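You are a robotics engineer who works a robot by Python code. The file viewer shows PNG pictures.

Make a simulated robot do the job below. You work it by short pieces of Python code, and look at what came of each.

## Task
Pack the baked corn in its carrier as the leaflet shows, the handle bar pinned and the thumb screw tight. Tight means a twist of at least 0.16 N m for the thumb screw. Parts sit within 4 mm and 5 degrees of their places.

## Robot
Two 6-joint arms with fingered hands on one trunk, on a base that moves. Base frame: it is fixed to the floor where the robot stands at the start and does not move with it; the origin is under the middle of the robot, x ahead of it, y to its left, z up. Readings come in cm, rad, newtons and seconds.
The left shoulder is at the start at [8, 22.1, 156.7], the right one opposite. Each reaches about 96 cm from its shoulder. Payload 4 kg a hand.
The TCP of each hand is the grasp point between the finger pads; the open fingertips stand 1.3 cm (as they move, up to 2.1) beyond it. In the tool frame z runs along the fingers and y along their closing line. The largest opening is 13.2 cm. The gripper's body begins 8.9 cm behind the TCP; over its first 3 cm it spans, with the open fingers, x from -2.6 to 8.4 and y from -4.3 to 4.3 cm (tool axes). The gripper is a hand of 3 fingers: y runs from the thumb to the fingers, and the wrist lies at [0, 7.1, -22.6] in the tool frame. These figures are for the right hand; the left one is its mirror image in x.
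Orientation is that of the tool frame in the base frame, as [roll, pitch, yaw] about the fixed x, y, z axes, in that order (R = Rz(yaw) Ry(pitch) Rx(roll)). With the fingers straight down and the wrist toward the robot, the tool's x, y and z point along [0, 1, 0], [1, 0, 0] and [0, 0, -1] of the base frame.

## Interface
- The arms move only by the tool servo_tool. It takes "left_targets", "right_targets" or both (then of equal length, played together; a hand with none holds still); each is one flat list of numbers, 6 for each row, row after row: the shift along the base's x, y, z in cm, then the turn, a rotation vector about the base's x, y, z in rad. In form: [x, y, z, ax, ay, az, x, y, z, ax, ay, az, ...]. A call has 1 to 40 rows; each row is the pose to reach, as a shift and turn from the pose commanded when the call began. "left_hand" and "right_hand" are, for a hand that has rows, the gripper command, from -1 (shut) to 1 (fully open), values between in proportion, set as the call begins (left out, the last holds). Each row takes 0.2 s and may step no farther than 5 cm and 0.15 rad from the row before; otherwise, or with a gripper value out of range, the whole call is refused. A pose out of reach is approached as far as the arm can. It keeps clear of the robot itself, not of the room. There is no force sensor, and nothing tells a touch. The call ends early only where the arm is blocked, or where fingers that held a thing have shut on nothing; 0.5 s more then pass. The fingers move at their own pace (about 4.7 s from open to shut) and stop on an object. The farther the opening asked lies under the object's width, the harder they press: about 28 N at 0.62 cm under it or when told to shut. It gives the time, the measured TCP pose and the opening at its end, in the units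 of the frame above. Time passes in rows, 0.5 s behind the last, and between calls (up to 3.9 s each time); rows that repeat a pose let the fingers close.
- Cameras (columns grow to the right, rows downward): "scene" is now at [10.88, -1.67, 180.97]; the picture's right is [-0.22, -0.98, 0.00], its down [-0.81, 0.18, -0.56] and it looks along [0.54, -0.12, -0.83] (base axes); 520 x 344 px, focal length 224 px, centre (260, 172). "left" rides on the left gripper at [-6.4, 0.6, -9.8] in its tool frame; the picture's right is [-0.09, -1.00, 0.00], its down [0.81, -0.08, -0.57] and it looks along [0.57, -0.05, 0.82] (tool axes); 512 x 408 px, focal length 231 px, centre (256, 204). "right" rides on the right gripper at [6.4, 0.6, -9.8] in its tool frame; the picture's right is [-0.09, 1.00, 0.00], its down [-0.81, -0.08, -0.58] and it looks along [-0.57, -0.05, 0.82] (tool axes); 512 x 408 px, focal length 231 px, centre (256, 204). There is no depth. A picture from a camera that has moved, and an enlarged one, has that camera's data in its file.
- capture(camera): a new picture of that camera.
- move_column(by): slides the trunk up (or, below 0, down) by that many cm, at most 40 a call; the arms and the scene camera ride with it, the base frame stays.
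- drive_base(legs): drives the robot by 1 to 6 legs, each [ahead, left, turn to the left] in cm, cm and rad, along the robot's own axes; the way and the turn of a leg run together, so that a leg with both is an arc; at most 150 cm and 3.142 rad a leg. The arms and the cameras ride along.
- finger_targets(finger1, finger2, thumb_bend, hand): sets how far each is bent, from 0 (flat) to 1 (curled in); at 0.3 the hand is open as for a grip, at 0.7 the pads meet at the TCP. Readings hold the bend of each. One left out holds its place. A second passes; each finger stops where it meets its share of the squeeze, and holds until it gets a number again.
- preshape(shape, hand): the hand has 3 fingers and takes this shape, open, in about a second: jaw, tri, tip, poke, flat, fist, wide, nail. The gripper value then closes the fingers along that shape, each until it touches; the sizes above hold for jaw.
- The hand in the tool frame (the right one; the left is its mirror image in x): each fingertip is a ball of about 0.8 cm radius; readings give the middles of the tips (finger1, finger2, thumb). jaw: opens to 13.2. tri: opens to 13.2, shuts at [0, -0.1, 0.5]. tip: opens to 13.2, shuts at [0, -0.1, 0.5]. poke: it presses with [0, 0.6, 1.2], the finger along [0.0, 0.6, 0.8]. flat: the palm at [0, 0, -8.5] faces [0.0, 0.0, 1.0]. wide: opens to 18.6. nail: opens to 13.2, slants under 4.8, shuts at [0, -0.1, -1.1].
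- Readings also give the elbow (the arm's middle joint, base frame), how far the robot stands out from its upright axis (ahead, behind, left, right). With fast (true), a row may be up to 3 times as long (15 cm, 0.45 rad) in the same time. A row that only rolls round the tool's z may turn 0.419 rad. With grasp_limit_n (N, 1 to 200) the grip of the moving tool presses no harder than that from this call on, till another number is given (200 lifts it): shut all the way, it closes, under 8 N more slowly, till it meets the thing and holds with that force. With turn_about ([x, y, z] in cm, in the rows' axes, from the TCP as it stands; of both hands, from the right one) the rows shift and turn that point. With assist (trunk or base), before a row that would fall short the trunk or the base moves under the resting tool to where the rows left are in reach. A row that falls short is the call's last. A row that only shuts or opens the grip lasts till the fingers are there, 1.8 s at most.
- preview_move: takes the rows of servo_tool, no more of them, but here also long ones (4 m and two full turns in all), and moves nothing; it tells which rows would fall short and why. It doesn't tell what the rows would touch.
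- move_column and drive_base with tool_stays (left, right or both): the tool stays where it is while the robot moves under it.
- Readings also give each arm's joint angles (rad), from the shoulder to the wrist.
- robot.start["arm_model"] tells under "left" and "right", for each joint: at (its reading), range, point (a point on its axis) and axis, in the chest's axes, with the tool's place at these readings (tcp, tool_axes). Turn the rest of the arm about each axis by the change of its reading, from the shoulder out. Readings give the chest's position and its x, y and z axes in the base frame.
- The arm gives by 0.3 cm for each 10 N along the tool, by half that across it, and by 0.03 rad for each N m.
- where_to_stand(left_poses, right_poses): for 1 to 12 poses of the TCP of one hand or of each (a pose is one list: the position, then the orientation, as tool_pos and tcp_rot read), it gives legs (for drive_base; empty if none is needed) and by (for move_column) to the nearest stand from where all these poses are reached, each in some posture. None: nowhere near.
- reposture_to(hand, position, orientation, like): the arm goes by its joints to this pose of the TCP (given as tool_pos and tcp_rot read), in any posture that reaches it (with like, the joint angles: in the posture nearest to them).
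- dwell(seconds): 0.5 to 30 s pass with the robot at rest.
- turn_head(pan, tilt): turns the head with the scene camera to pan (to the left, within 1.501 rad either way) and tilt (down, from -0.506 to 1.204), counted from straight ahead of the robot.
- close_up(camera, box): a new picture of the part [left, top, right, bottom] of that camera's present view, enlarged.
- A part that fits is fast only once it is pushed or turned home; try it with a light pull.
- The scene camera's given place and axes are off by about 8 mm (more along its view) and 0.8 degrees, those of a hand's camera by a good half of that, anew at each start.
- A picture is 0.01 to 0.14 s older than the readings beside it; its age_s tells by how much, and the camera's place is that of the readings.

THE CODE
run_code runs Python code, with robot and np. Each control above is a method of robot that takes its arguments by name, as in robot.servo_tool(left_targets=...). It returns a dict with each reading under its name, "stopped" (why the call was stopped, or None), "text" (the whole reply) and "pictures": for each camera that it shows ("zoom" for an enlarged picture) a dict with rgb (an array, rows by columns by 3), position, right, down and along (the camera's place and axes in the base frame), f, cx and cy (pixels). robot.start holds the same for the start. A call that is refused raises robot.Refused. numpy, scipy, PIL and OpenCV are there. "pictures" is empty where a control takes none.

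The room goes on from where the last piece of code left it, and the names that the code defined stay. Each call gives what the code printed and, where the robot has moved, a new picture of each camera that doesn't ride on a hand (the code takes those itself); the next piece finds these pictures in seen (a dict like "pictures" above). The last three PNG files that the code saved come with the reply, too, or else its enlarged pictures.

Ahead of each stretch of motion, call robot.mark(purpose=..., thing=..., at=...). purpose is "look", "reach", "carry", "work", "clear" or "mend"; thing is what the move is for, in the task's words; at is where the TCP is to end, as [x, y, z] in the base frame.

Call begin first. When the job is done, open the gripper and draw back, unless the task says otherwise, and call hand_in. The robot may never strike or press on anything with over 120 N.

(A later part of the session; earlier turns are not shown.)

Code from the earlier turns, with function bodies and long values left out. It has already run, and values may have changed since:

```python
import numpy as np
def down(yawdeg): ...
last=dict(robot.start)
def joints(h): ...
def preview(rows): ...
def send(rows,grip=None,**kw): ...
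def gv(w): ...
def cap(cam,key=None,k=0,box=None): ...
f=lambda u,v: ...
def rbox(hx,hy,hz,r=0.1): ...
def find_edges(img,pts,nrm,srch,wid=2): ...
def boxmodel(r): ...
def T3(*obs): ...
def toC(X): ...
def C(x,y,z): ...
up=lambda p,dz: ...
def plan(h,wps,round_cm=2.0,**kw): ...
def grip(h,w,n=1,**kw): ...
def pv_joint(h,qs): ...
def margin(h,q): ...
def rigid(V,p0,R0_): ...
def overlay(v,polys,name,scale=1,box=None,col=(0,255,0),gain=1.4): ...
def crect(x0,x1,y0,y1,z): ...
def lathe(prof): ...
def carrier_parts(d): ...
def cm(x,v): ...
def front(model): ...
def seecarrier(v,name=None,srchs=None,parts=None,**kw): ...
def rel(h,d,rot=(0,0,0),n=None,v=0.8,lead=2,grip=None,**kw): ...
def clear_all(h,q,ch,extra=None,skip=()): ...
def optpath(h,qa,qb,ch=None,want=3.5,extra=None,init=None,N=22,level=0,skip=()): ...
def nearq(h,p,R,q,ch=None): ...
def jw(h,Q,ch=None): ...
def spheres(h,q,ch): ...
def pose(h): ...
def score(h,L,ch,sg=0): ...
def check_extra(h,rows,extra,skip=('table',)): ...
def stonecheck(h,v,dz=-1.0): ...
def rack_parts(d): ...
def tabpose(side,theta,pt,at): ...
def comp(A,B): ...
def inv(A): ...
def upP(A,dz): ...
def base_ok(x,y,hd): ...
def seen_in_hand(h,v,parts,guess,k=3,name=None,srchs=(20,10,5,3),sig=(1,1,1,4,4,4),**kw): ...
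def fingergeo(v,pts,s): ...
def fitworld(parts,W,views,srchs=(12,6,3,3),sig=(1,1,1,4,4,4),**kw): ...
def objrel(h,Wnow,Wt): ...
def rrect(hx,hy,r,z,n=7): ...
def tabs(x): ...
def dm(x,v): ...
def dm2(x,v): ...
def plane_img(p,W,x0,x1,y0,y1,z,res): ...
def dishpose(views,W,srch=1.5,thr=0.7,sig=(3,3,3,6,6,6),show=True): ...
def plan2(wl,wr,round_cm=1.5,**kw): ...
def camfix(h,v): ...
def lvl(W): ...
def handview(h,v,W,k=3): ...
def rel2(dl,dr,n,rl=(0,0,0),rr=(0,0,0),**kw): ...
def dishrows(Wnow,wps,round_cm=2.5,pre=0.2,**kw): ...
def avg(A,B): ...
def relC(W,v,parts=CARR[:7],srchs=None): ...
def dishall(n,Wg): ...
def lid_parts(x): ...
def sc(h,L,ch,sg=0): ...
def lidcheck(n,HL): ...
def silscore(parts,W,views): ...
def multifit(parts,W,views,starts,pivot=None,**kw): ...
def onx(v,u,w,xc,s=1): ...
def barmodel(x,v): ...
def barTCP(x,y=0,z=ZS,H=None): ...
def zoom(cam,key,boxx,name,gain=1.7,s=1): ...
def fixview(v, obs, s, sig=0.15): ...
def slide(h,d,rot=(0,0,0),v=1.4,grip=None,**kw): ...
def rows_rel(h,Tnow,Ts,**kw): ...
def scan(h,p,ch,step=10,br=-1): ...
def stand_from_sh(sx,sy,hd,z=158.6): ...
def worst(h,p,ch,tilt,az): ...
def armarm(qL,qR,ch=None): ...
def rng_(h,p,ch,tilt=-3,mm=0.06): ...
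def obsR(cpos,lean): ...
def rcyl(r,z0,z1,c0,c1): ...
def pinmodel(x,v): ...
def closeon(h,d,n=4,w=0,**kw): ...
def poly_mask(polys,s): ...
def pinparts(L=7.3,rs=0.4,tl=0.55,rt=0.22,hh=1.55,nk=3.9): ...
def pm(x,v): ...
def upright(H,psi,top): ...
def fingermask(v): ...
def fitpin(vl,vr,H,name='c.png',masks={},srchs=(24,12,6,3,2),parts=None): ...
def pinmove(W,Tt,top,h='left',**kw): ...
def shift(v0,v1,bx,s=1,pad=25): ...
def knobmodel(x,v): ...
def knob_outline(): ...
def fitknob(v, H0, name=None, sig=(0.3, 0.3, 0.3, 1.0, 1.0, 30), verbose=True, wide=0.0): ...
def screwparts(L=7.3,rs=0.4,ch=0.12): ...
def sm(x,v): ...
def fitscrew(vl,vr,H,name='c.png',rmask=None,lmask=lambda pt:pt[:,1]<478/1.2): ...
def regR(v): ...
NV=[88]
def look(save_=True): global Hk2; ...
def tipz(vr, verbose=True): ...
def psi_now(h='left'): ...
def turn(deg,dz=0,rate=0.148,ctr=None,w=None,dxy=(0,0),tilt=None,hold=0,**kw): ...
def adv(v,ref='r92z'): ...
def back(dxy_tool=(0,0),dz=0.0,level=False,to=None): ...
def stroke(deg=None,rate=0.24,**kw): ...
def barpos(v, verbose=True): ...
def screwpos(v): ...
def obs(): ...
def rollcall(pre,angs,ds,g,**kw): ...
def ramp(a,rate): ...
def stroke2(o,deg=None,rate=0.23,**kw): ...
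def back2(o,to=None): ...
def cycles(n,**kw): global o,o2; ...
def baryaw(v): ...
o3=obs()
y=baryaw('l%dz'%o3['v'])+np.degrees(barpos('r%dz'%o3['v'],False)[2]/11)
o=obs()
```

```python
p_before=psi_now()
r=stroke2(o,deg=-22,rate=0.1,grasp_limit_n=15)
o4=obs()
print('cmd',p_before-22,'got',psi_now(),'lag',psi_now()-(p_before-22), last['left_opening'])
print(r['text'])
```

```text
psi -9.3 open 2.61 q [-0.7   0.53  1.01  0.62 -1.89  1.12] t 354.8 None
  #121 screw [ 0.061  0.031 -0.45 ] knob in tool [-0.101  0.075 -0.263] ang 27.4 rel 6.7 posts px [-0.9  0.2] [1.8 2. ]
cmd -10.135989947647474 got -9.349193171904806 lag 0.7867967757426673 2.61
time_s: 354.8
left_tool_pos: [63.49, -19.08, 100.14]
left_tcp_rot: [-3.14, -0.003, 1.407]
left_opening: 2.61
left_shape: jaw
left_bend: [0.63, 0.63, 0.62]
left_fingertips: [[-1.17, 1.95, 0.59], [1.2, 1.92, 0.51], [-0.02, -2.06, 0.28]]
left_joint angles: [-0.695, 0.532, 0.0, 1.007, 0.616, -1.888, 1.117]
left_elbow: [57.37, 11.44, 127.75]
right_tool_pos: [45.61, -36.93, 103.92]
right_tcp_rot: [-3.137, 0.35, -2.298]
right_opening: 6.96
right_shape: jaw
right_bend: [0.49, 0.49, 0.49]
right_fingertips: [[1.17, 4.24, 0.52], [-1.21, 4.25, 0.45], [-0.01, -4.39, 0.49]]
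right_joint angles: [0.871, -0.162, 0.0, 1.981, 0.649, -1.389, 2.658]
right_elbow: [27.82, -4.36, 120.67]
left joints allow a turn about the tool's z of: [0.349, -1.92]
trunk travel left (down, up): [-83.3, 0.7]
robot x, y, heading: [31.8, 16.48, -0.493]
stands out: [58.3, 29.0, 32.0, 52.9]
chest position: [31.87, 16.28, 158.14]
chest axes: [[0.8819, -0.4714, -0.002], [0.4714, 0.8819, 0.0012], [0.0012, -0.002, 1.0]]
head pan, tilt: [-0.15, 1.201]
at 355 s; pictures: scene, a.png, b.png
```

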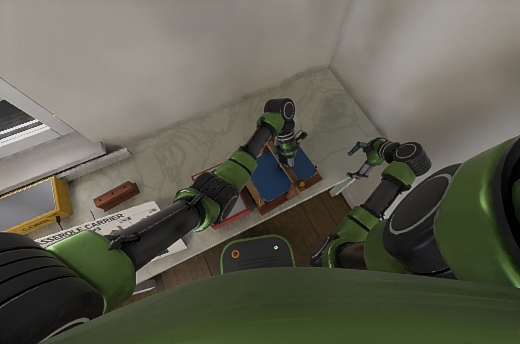

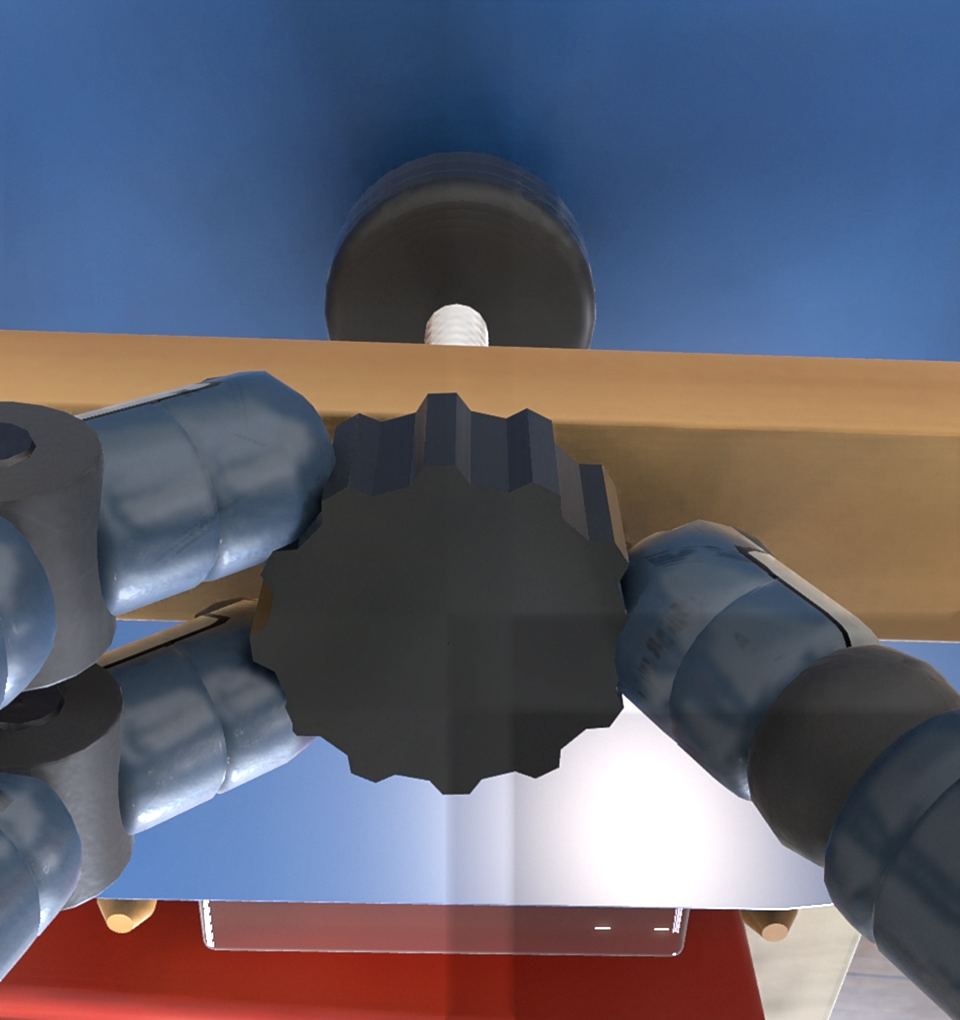

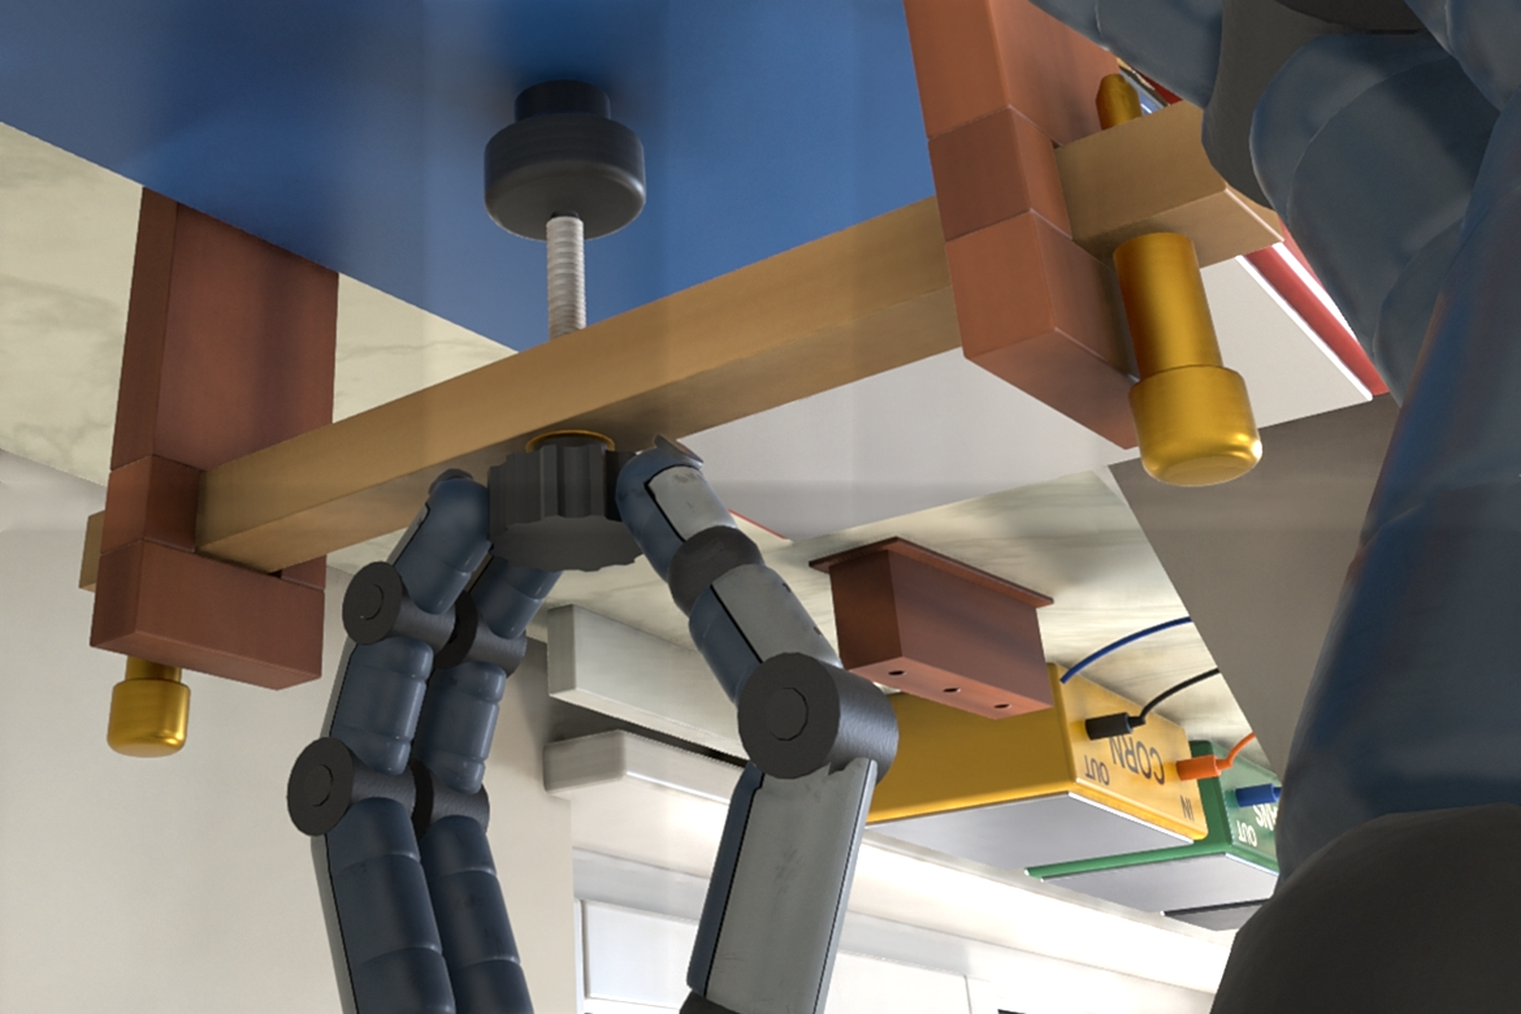

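```python
robot.mark(purpose='clear',thing='thumb screw',at=[60,0,110])
ps=psi_now()
r=grip('left',4.6,1)
o5=obs()
print('springback',psi_now()-ps)
p,R=pose('left')
rows=plan('left',[(p+[0,0,5.5],down(15)),(np.array([62,-12,109.]),down(35)),(np.array([60,0,110.]),down(50))],3.0)
print(len(rows['left'])); preview(rows)
```

```text
left [63.38, -19.07, 100.28] [-3.141, -0.002, 1.394] open 4.59 bend [0.56, 0.56, 0.56] q [-0.7   0.54  1.    0.61 -1.9   1.1 ]
t 355.9 chest [31.84, 16.27, 158.15] base [31.8, 16.47, -0.493]
[[-1.2, 3.1, 0.48], [1.19, 3.06, 0.45], [0.0, -3.17, 0.42]]
  #122 screw [ 0.099  0.012 -0.537] knob in tool [ 0.004  0.029 -0.124] ang 28.0 rel 8.0 posts px [-0.5  0.2] [-0.4 -0.3]
springback -0.7495963839128681
left 11 rows; margin(j,row) (0.12, 4, 0) clear (1.1, 'tip-bar', 0) maxstep 0.17 sing 1.72 q_end [-0.55 -0.14  2.18  0.66 -1.72  2.13]
11
every row is in reach
left fingertips at the last pose, as now bent (base frame): [[62.9, 1.6, 109.5], [61.1, 3.1, 109.5], [57.9, -2.5, 109.6]]
at 356 s; pictures: scene, a.png, b.png
```

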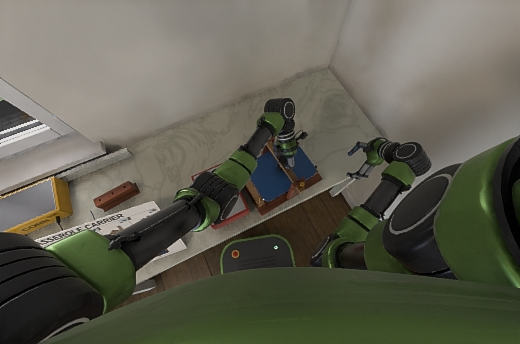

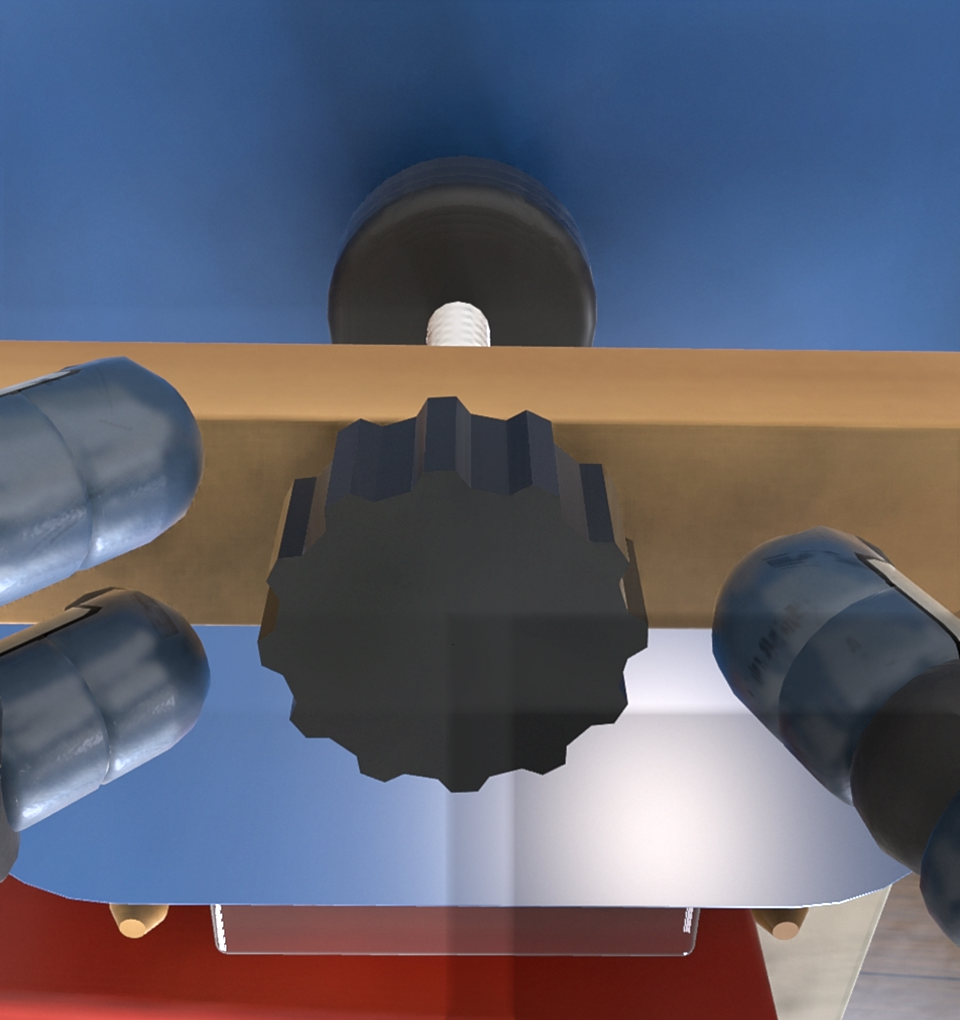

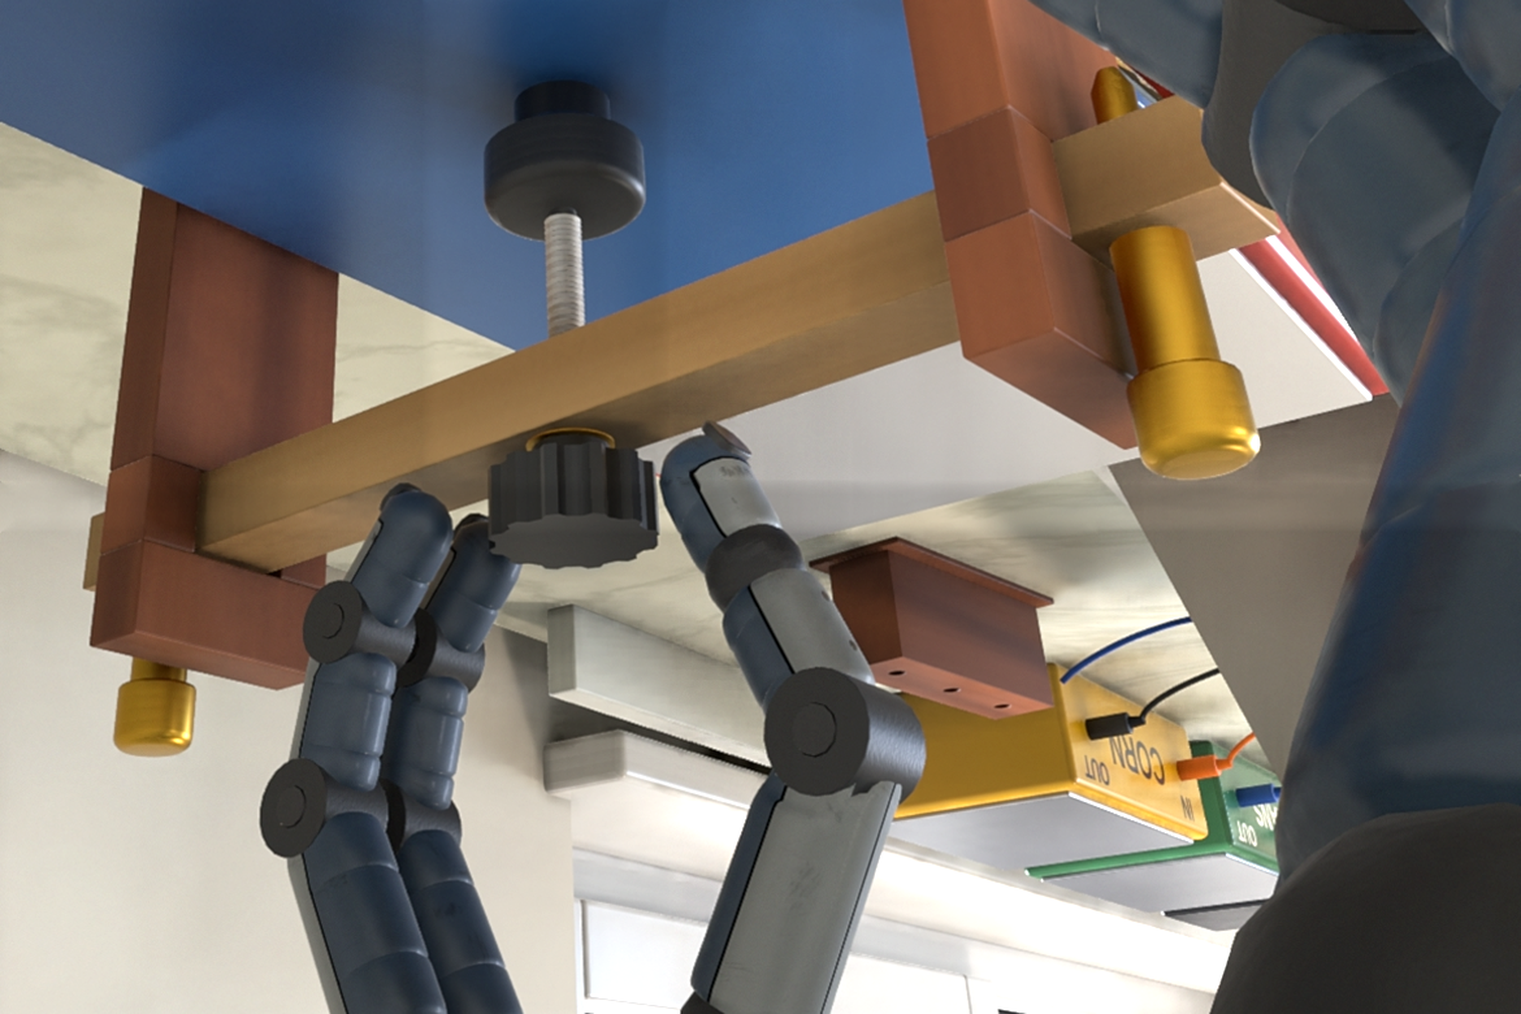

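```python
r=send(rows,grip={'left':gv(8)})
from PIL import Image
z=robot.close_up(camera='scene',box=[215,115,345,225])['pictures']['zoom']; Image.fromarray(z['rgb']).save('a.png')
z=robot.capture(camera='left')['pictures']['left']; Image.fromarray(z['rgb']).resize((1024,816)).save('b.png')
z=robot.capture(camera='right')['pictures']['right']; Image.fromarray(z['rgb'][::-1,::-1]).resize((1024,816)).save('c.png')
```

```text
left err [ 0.089  0.049 -0.042] [ 0.17  -0.185 -0.169]
left [60.02, 0.08, 109.95] [3.137, 0.001, 2.44] open 7.88 bend [0.46, 0.46, 0.47] q [-0.56 -0.13  2.18  0.65 -1.73  2.13]
t 358.6 chest [31.53, 16.44, 158.17] base [31.8, 16.47, -0.493]
at 359 s; pictures: scene, a.png, b.png, c.png
```

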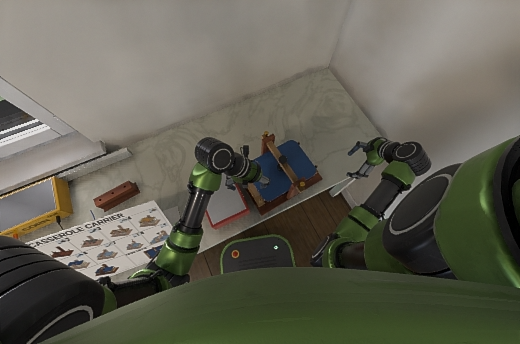

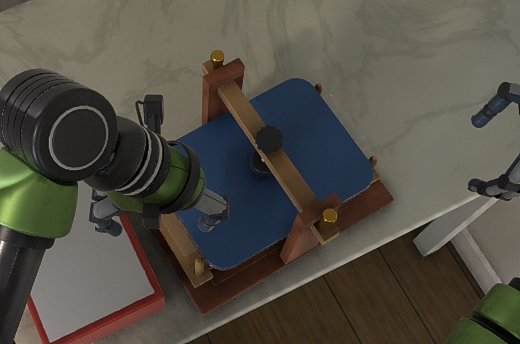

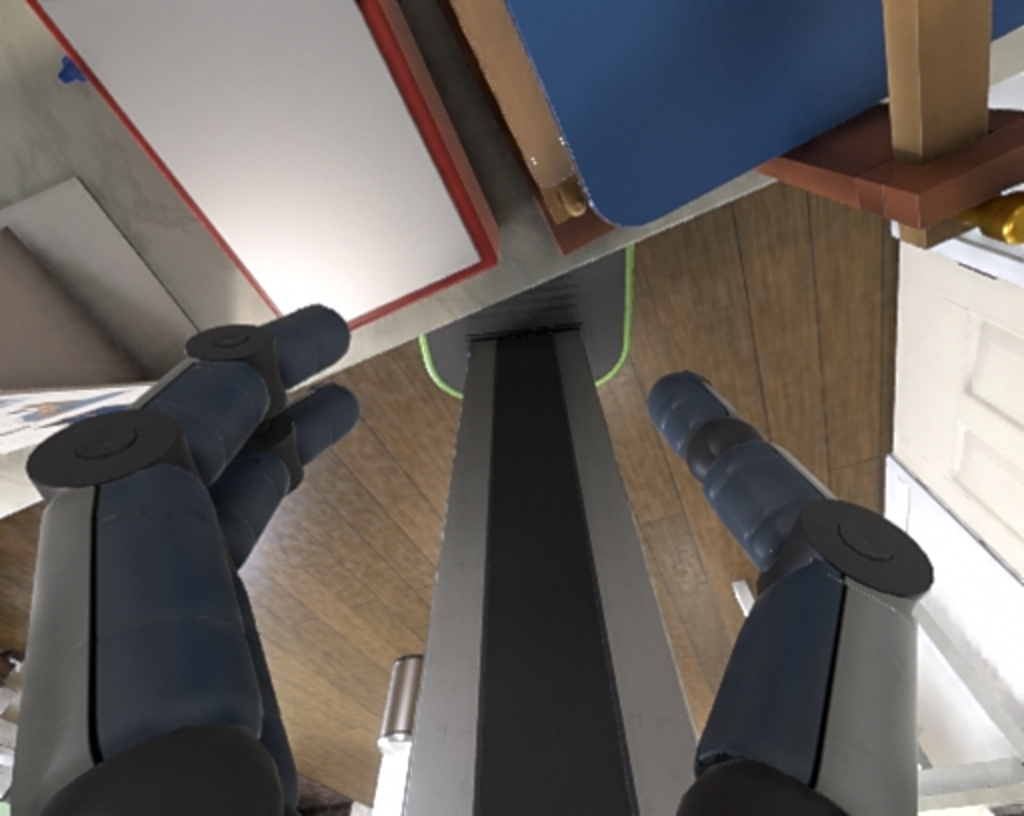

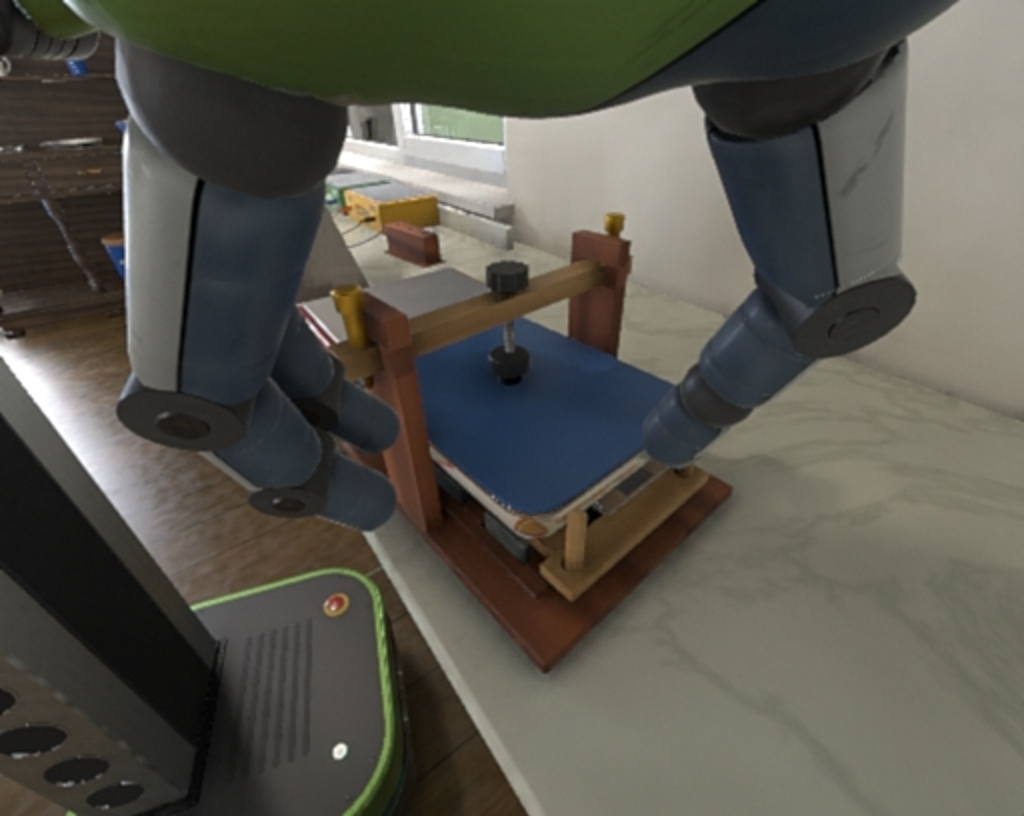

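```python
_=zoom('scene','leafend',[20,195,200,290],'a.png',1.3,1.4)
p=cap('right','finalR',k=4,box=[130,60,370,320]); Image.fromarray((p['rgb'][::-1,::-1]*1.4).clip(0,255).astype(np.uint8)).save('b.png')
_=zoom('scene','finalS',[235,120,335,220],'c.png',1.6,1.5)
```

```text
at 359 s; pictures: a.png, b.png, c.png
```

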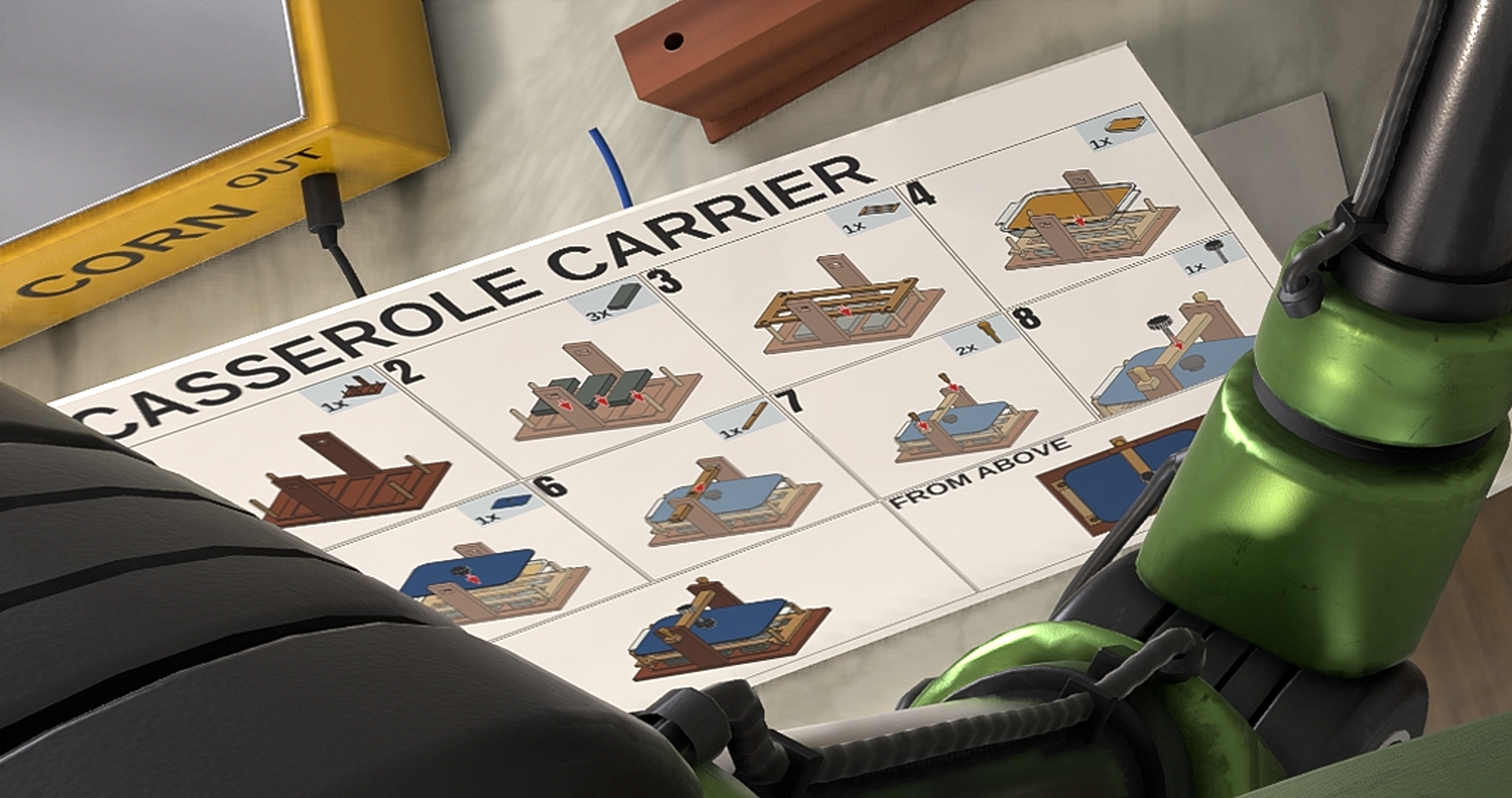

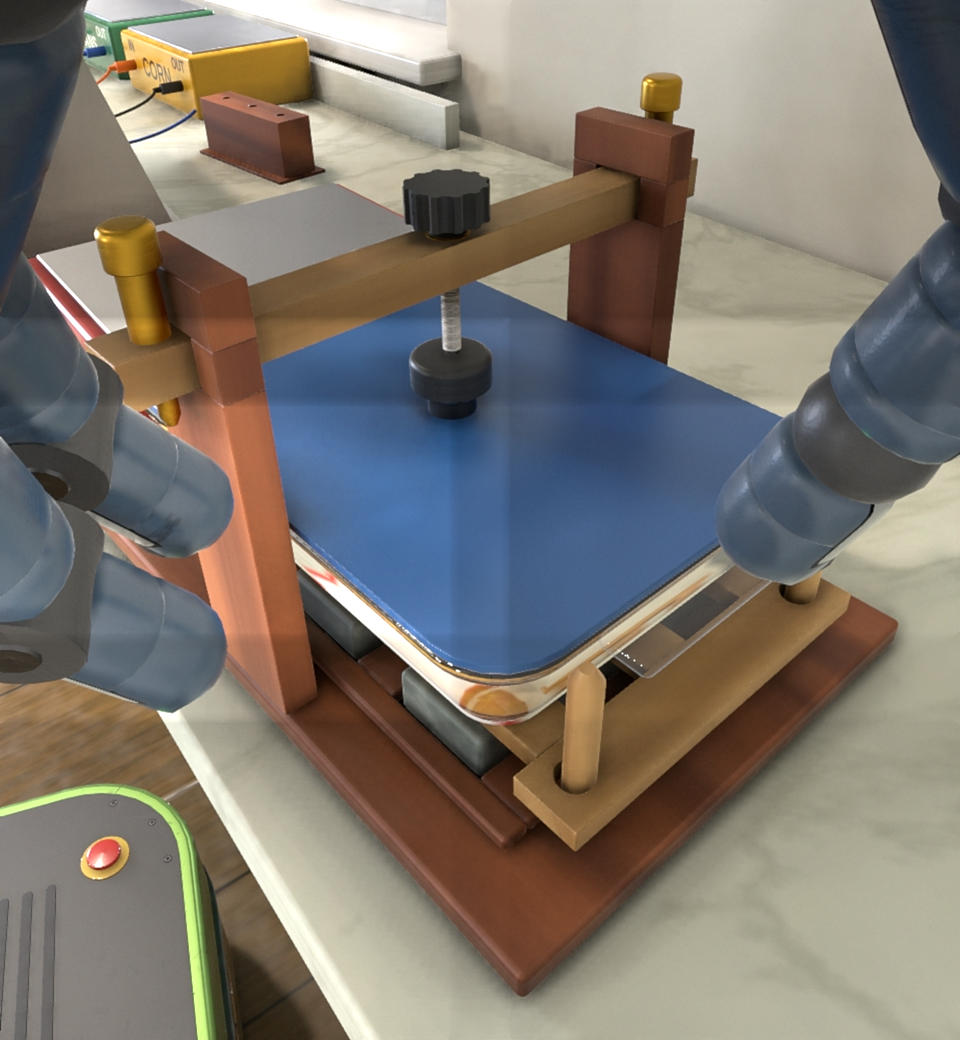

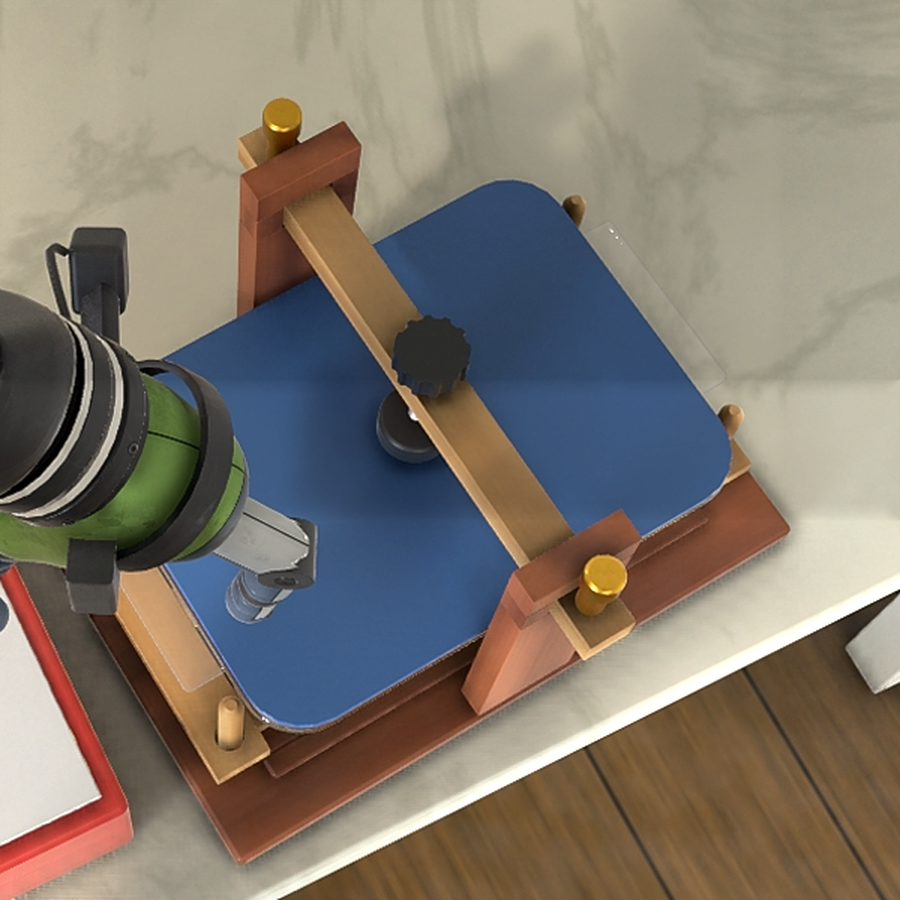

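Request:
hand_in()

```text
Handed in.
```

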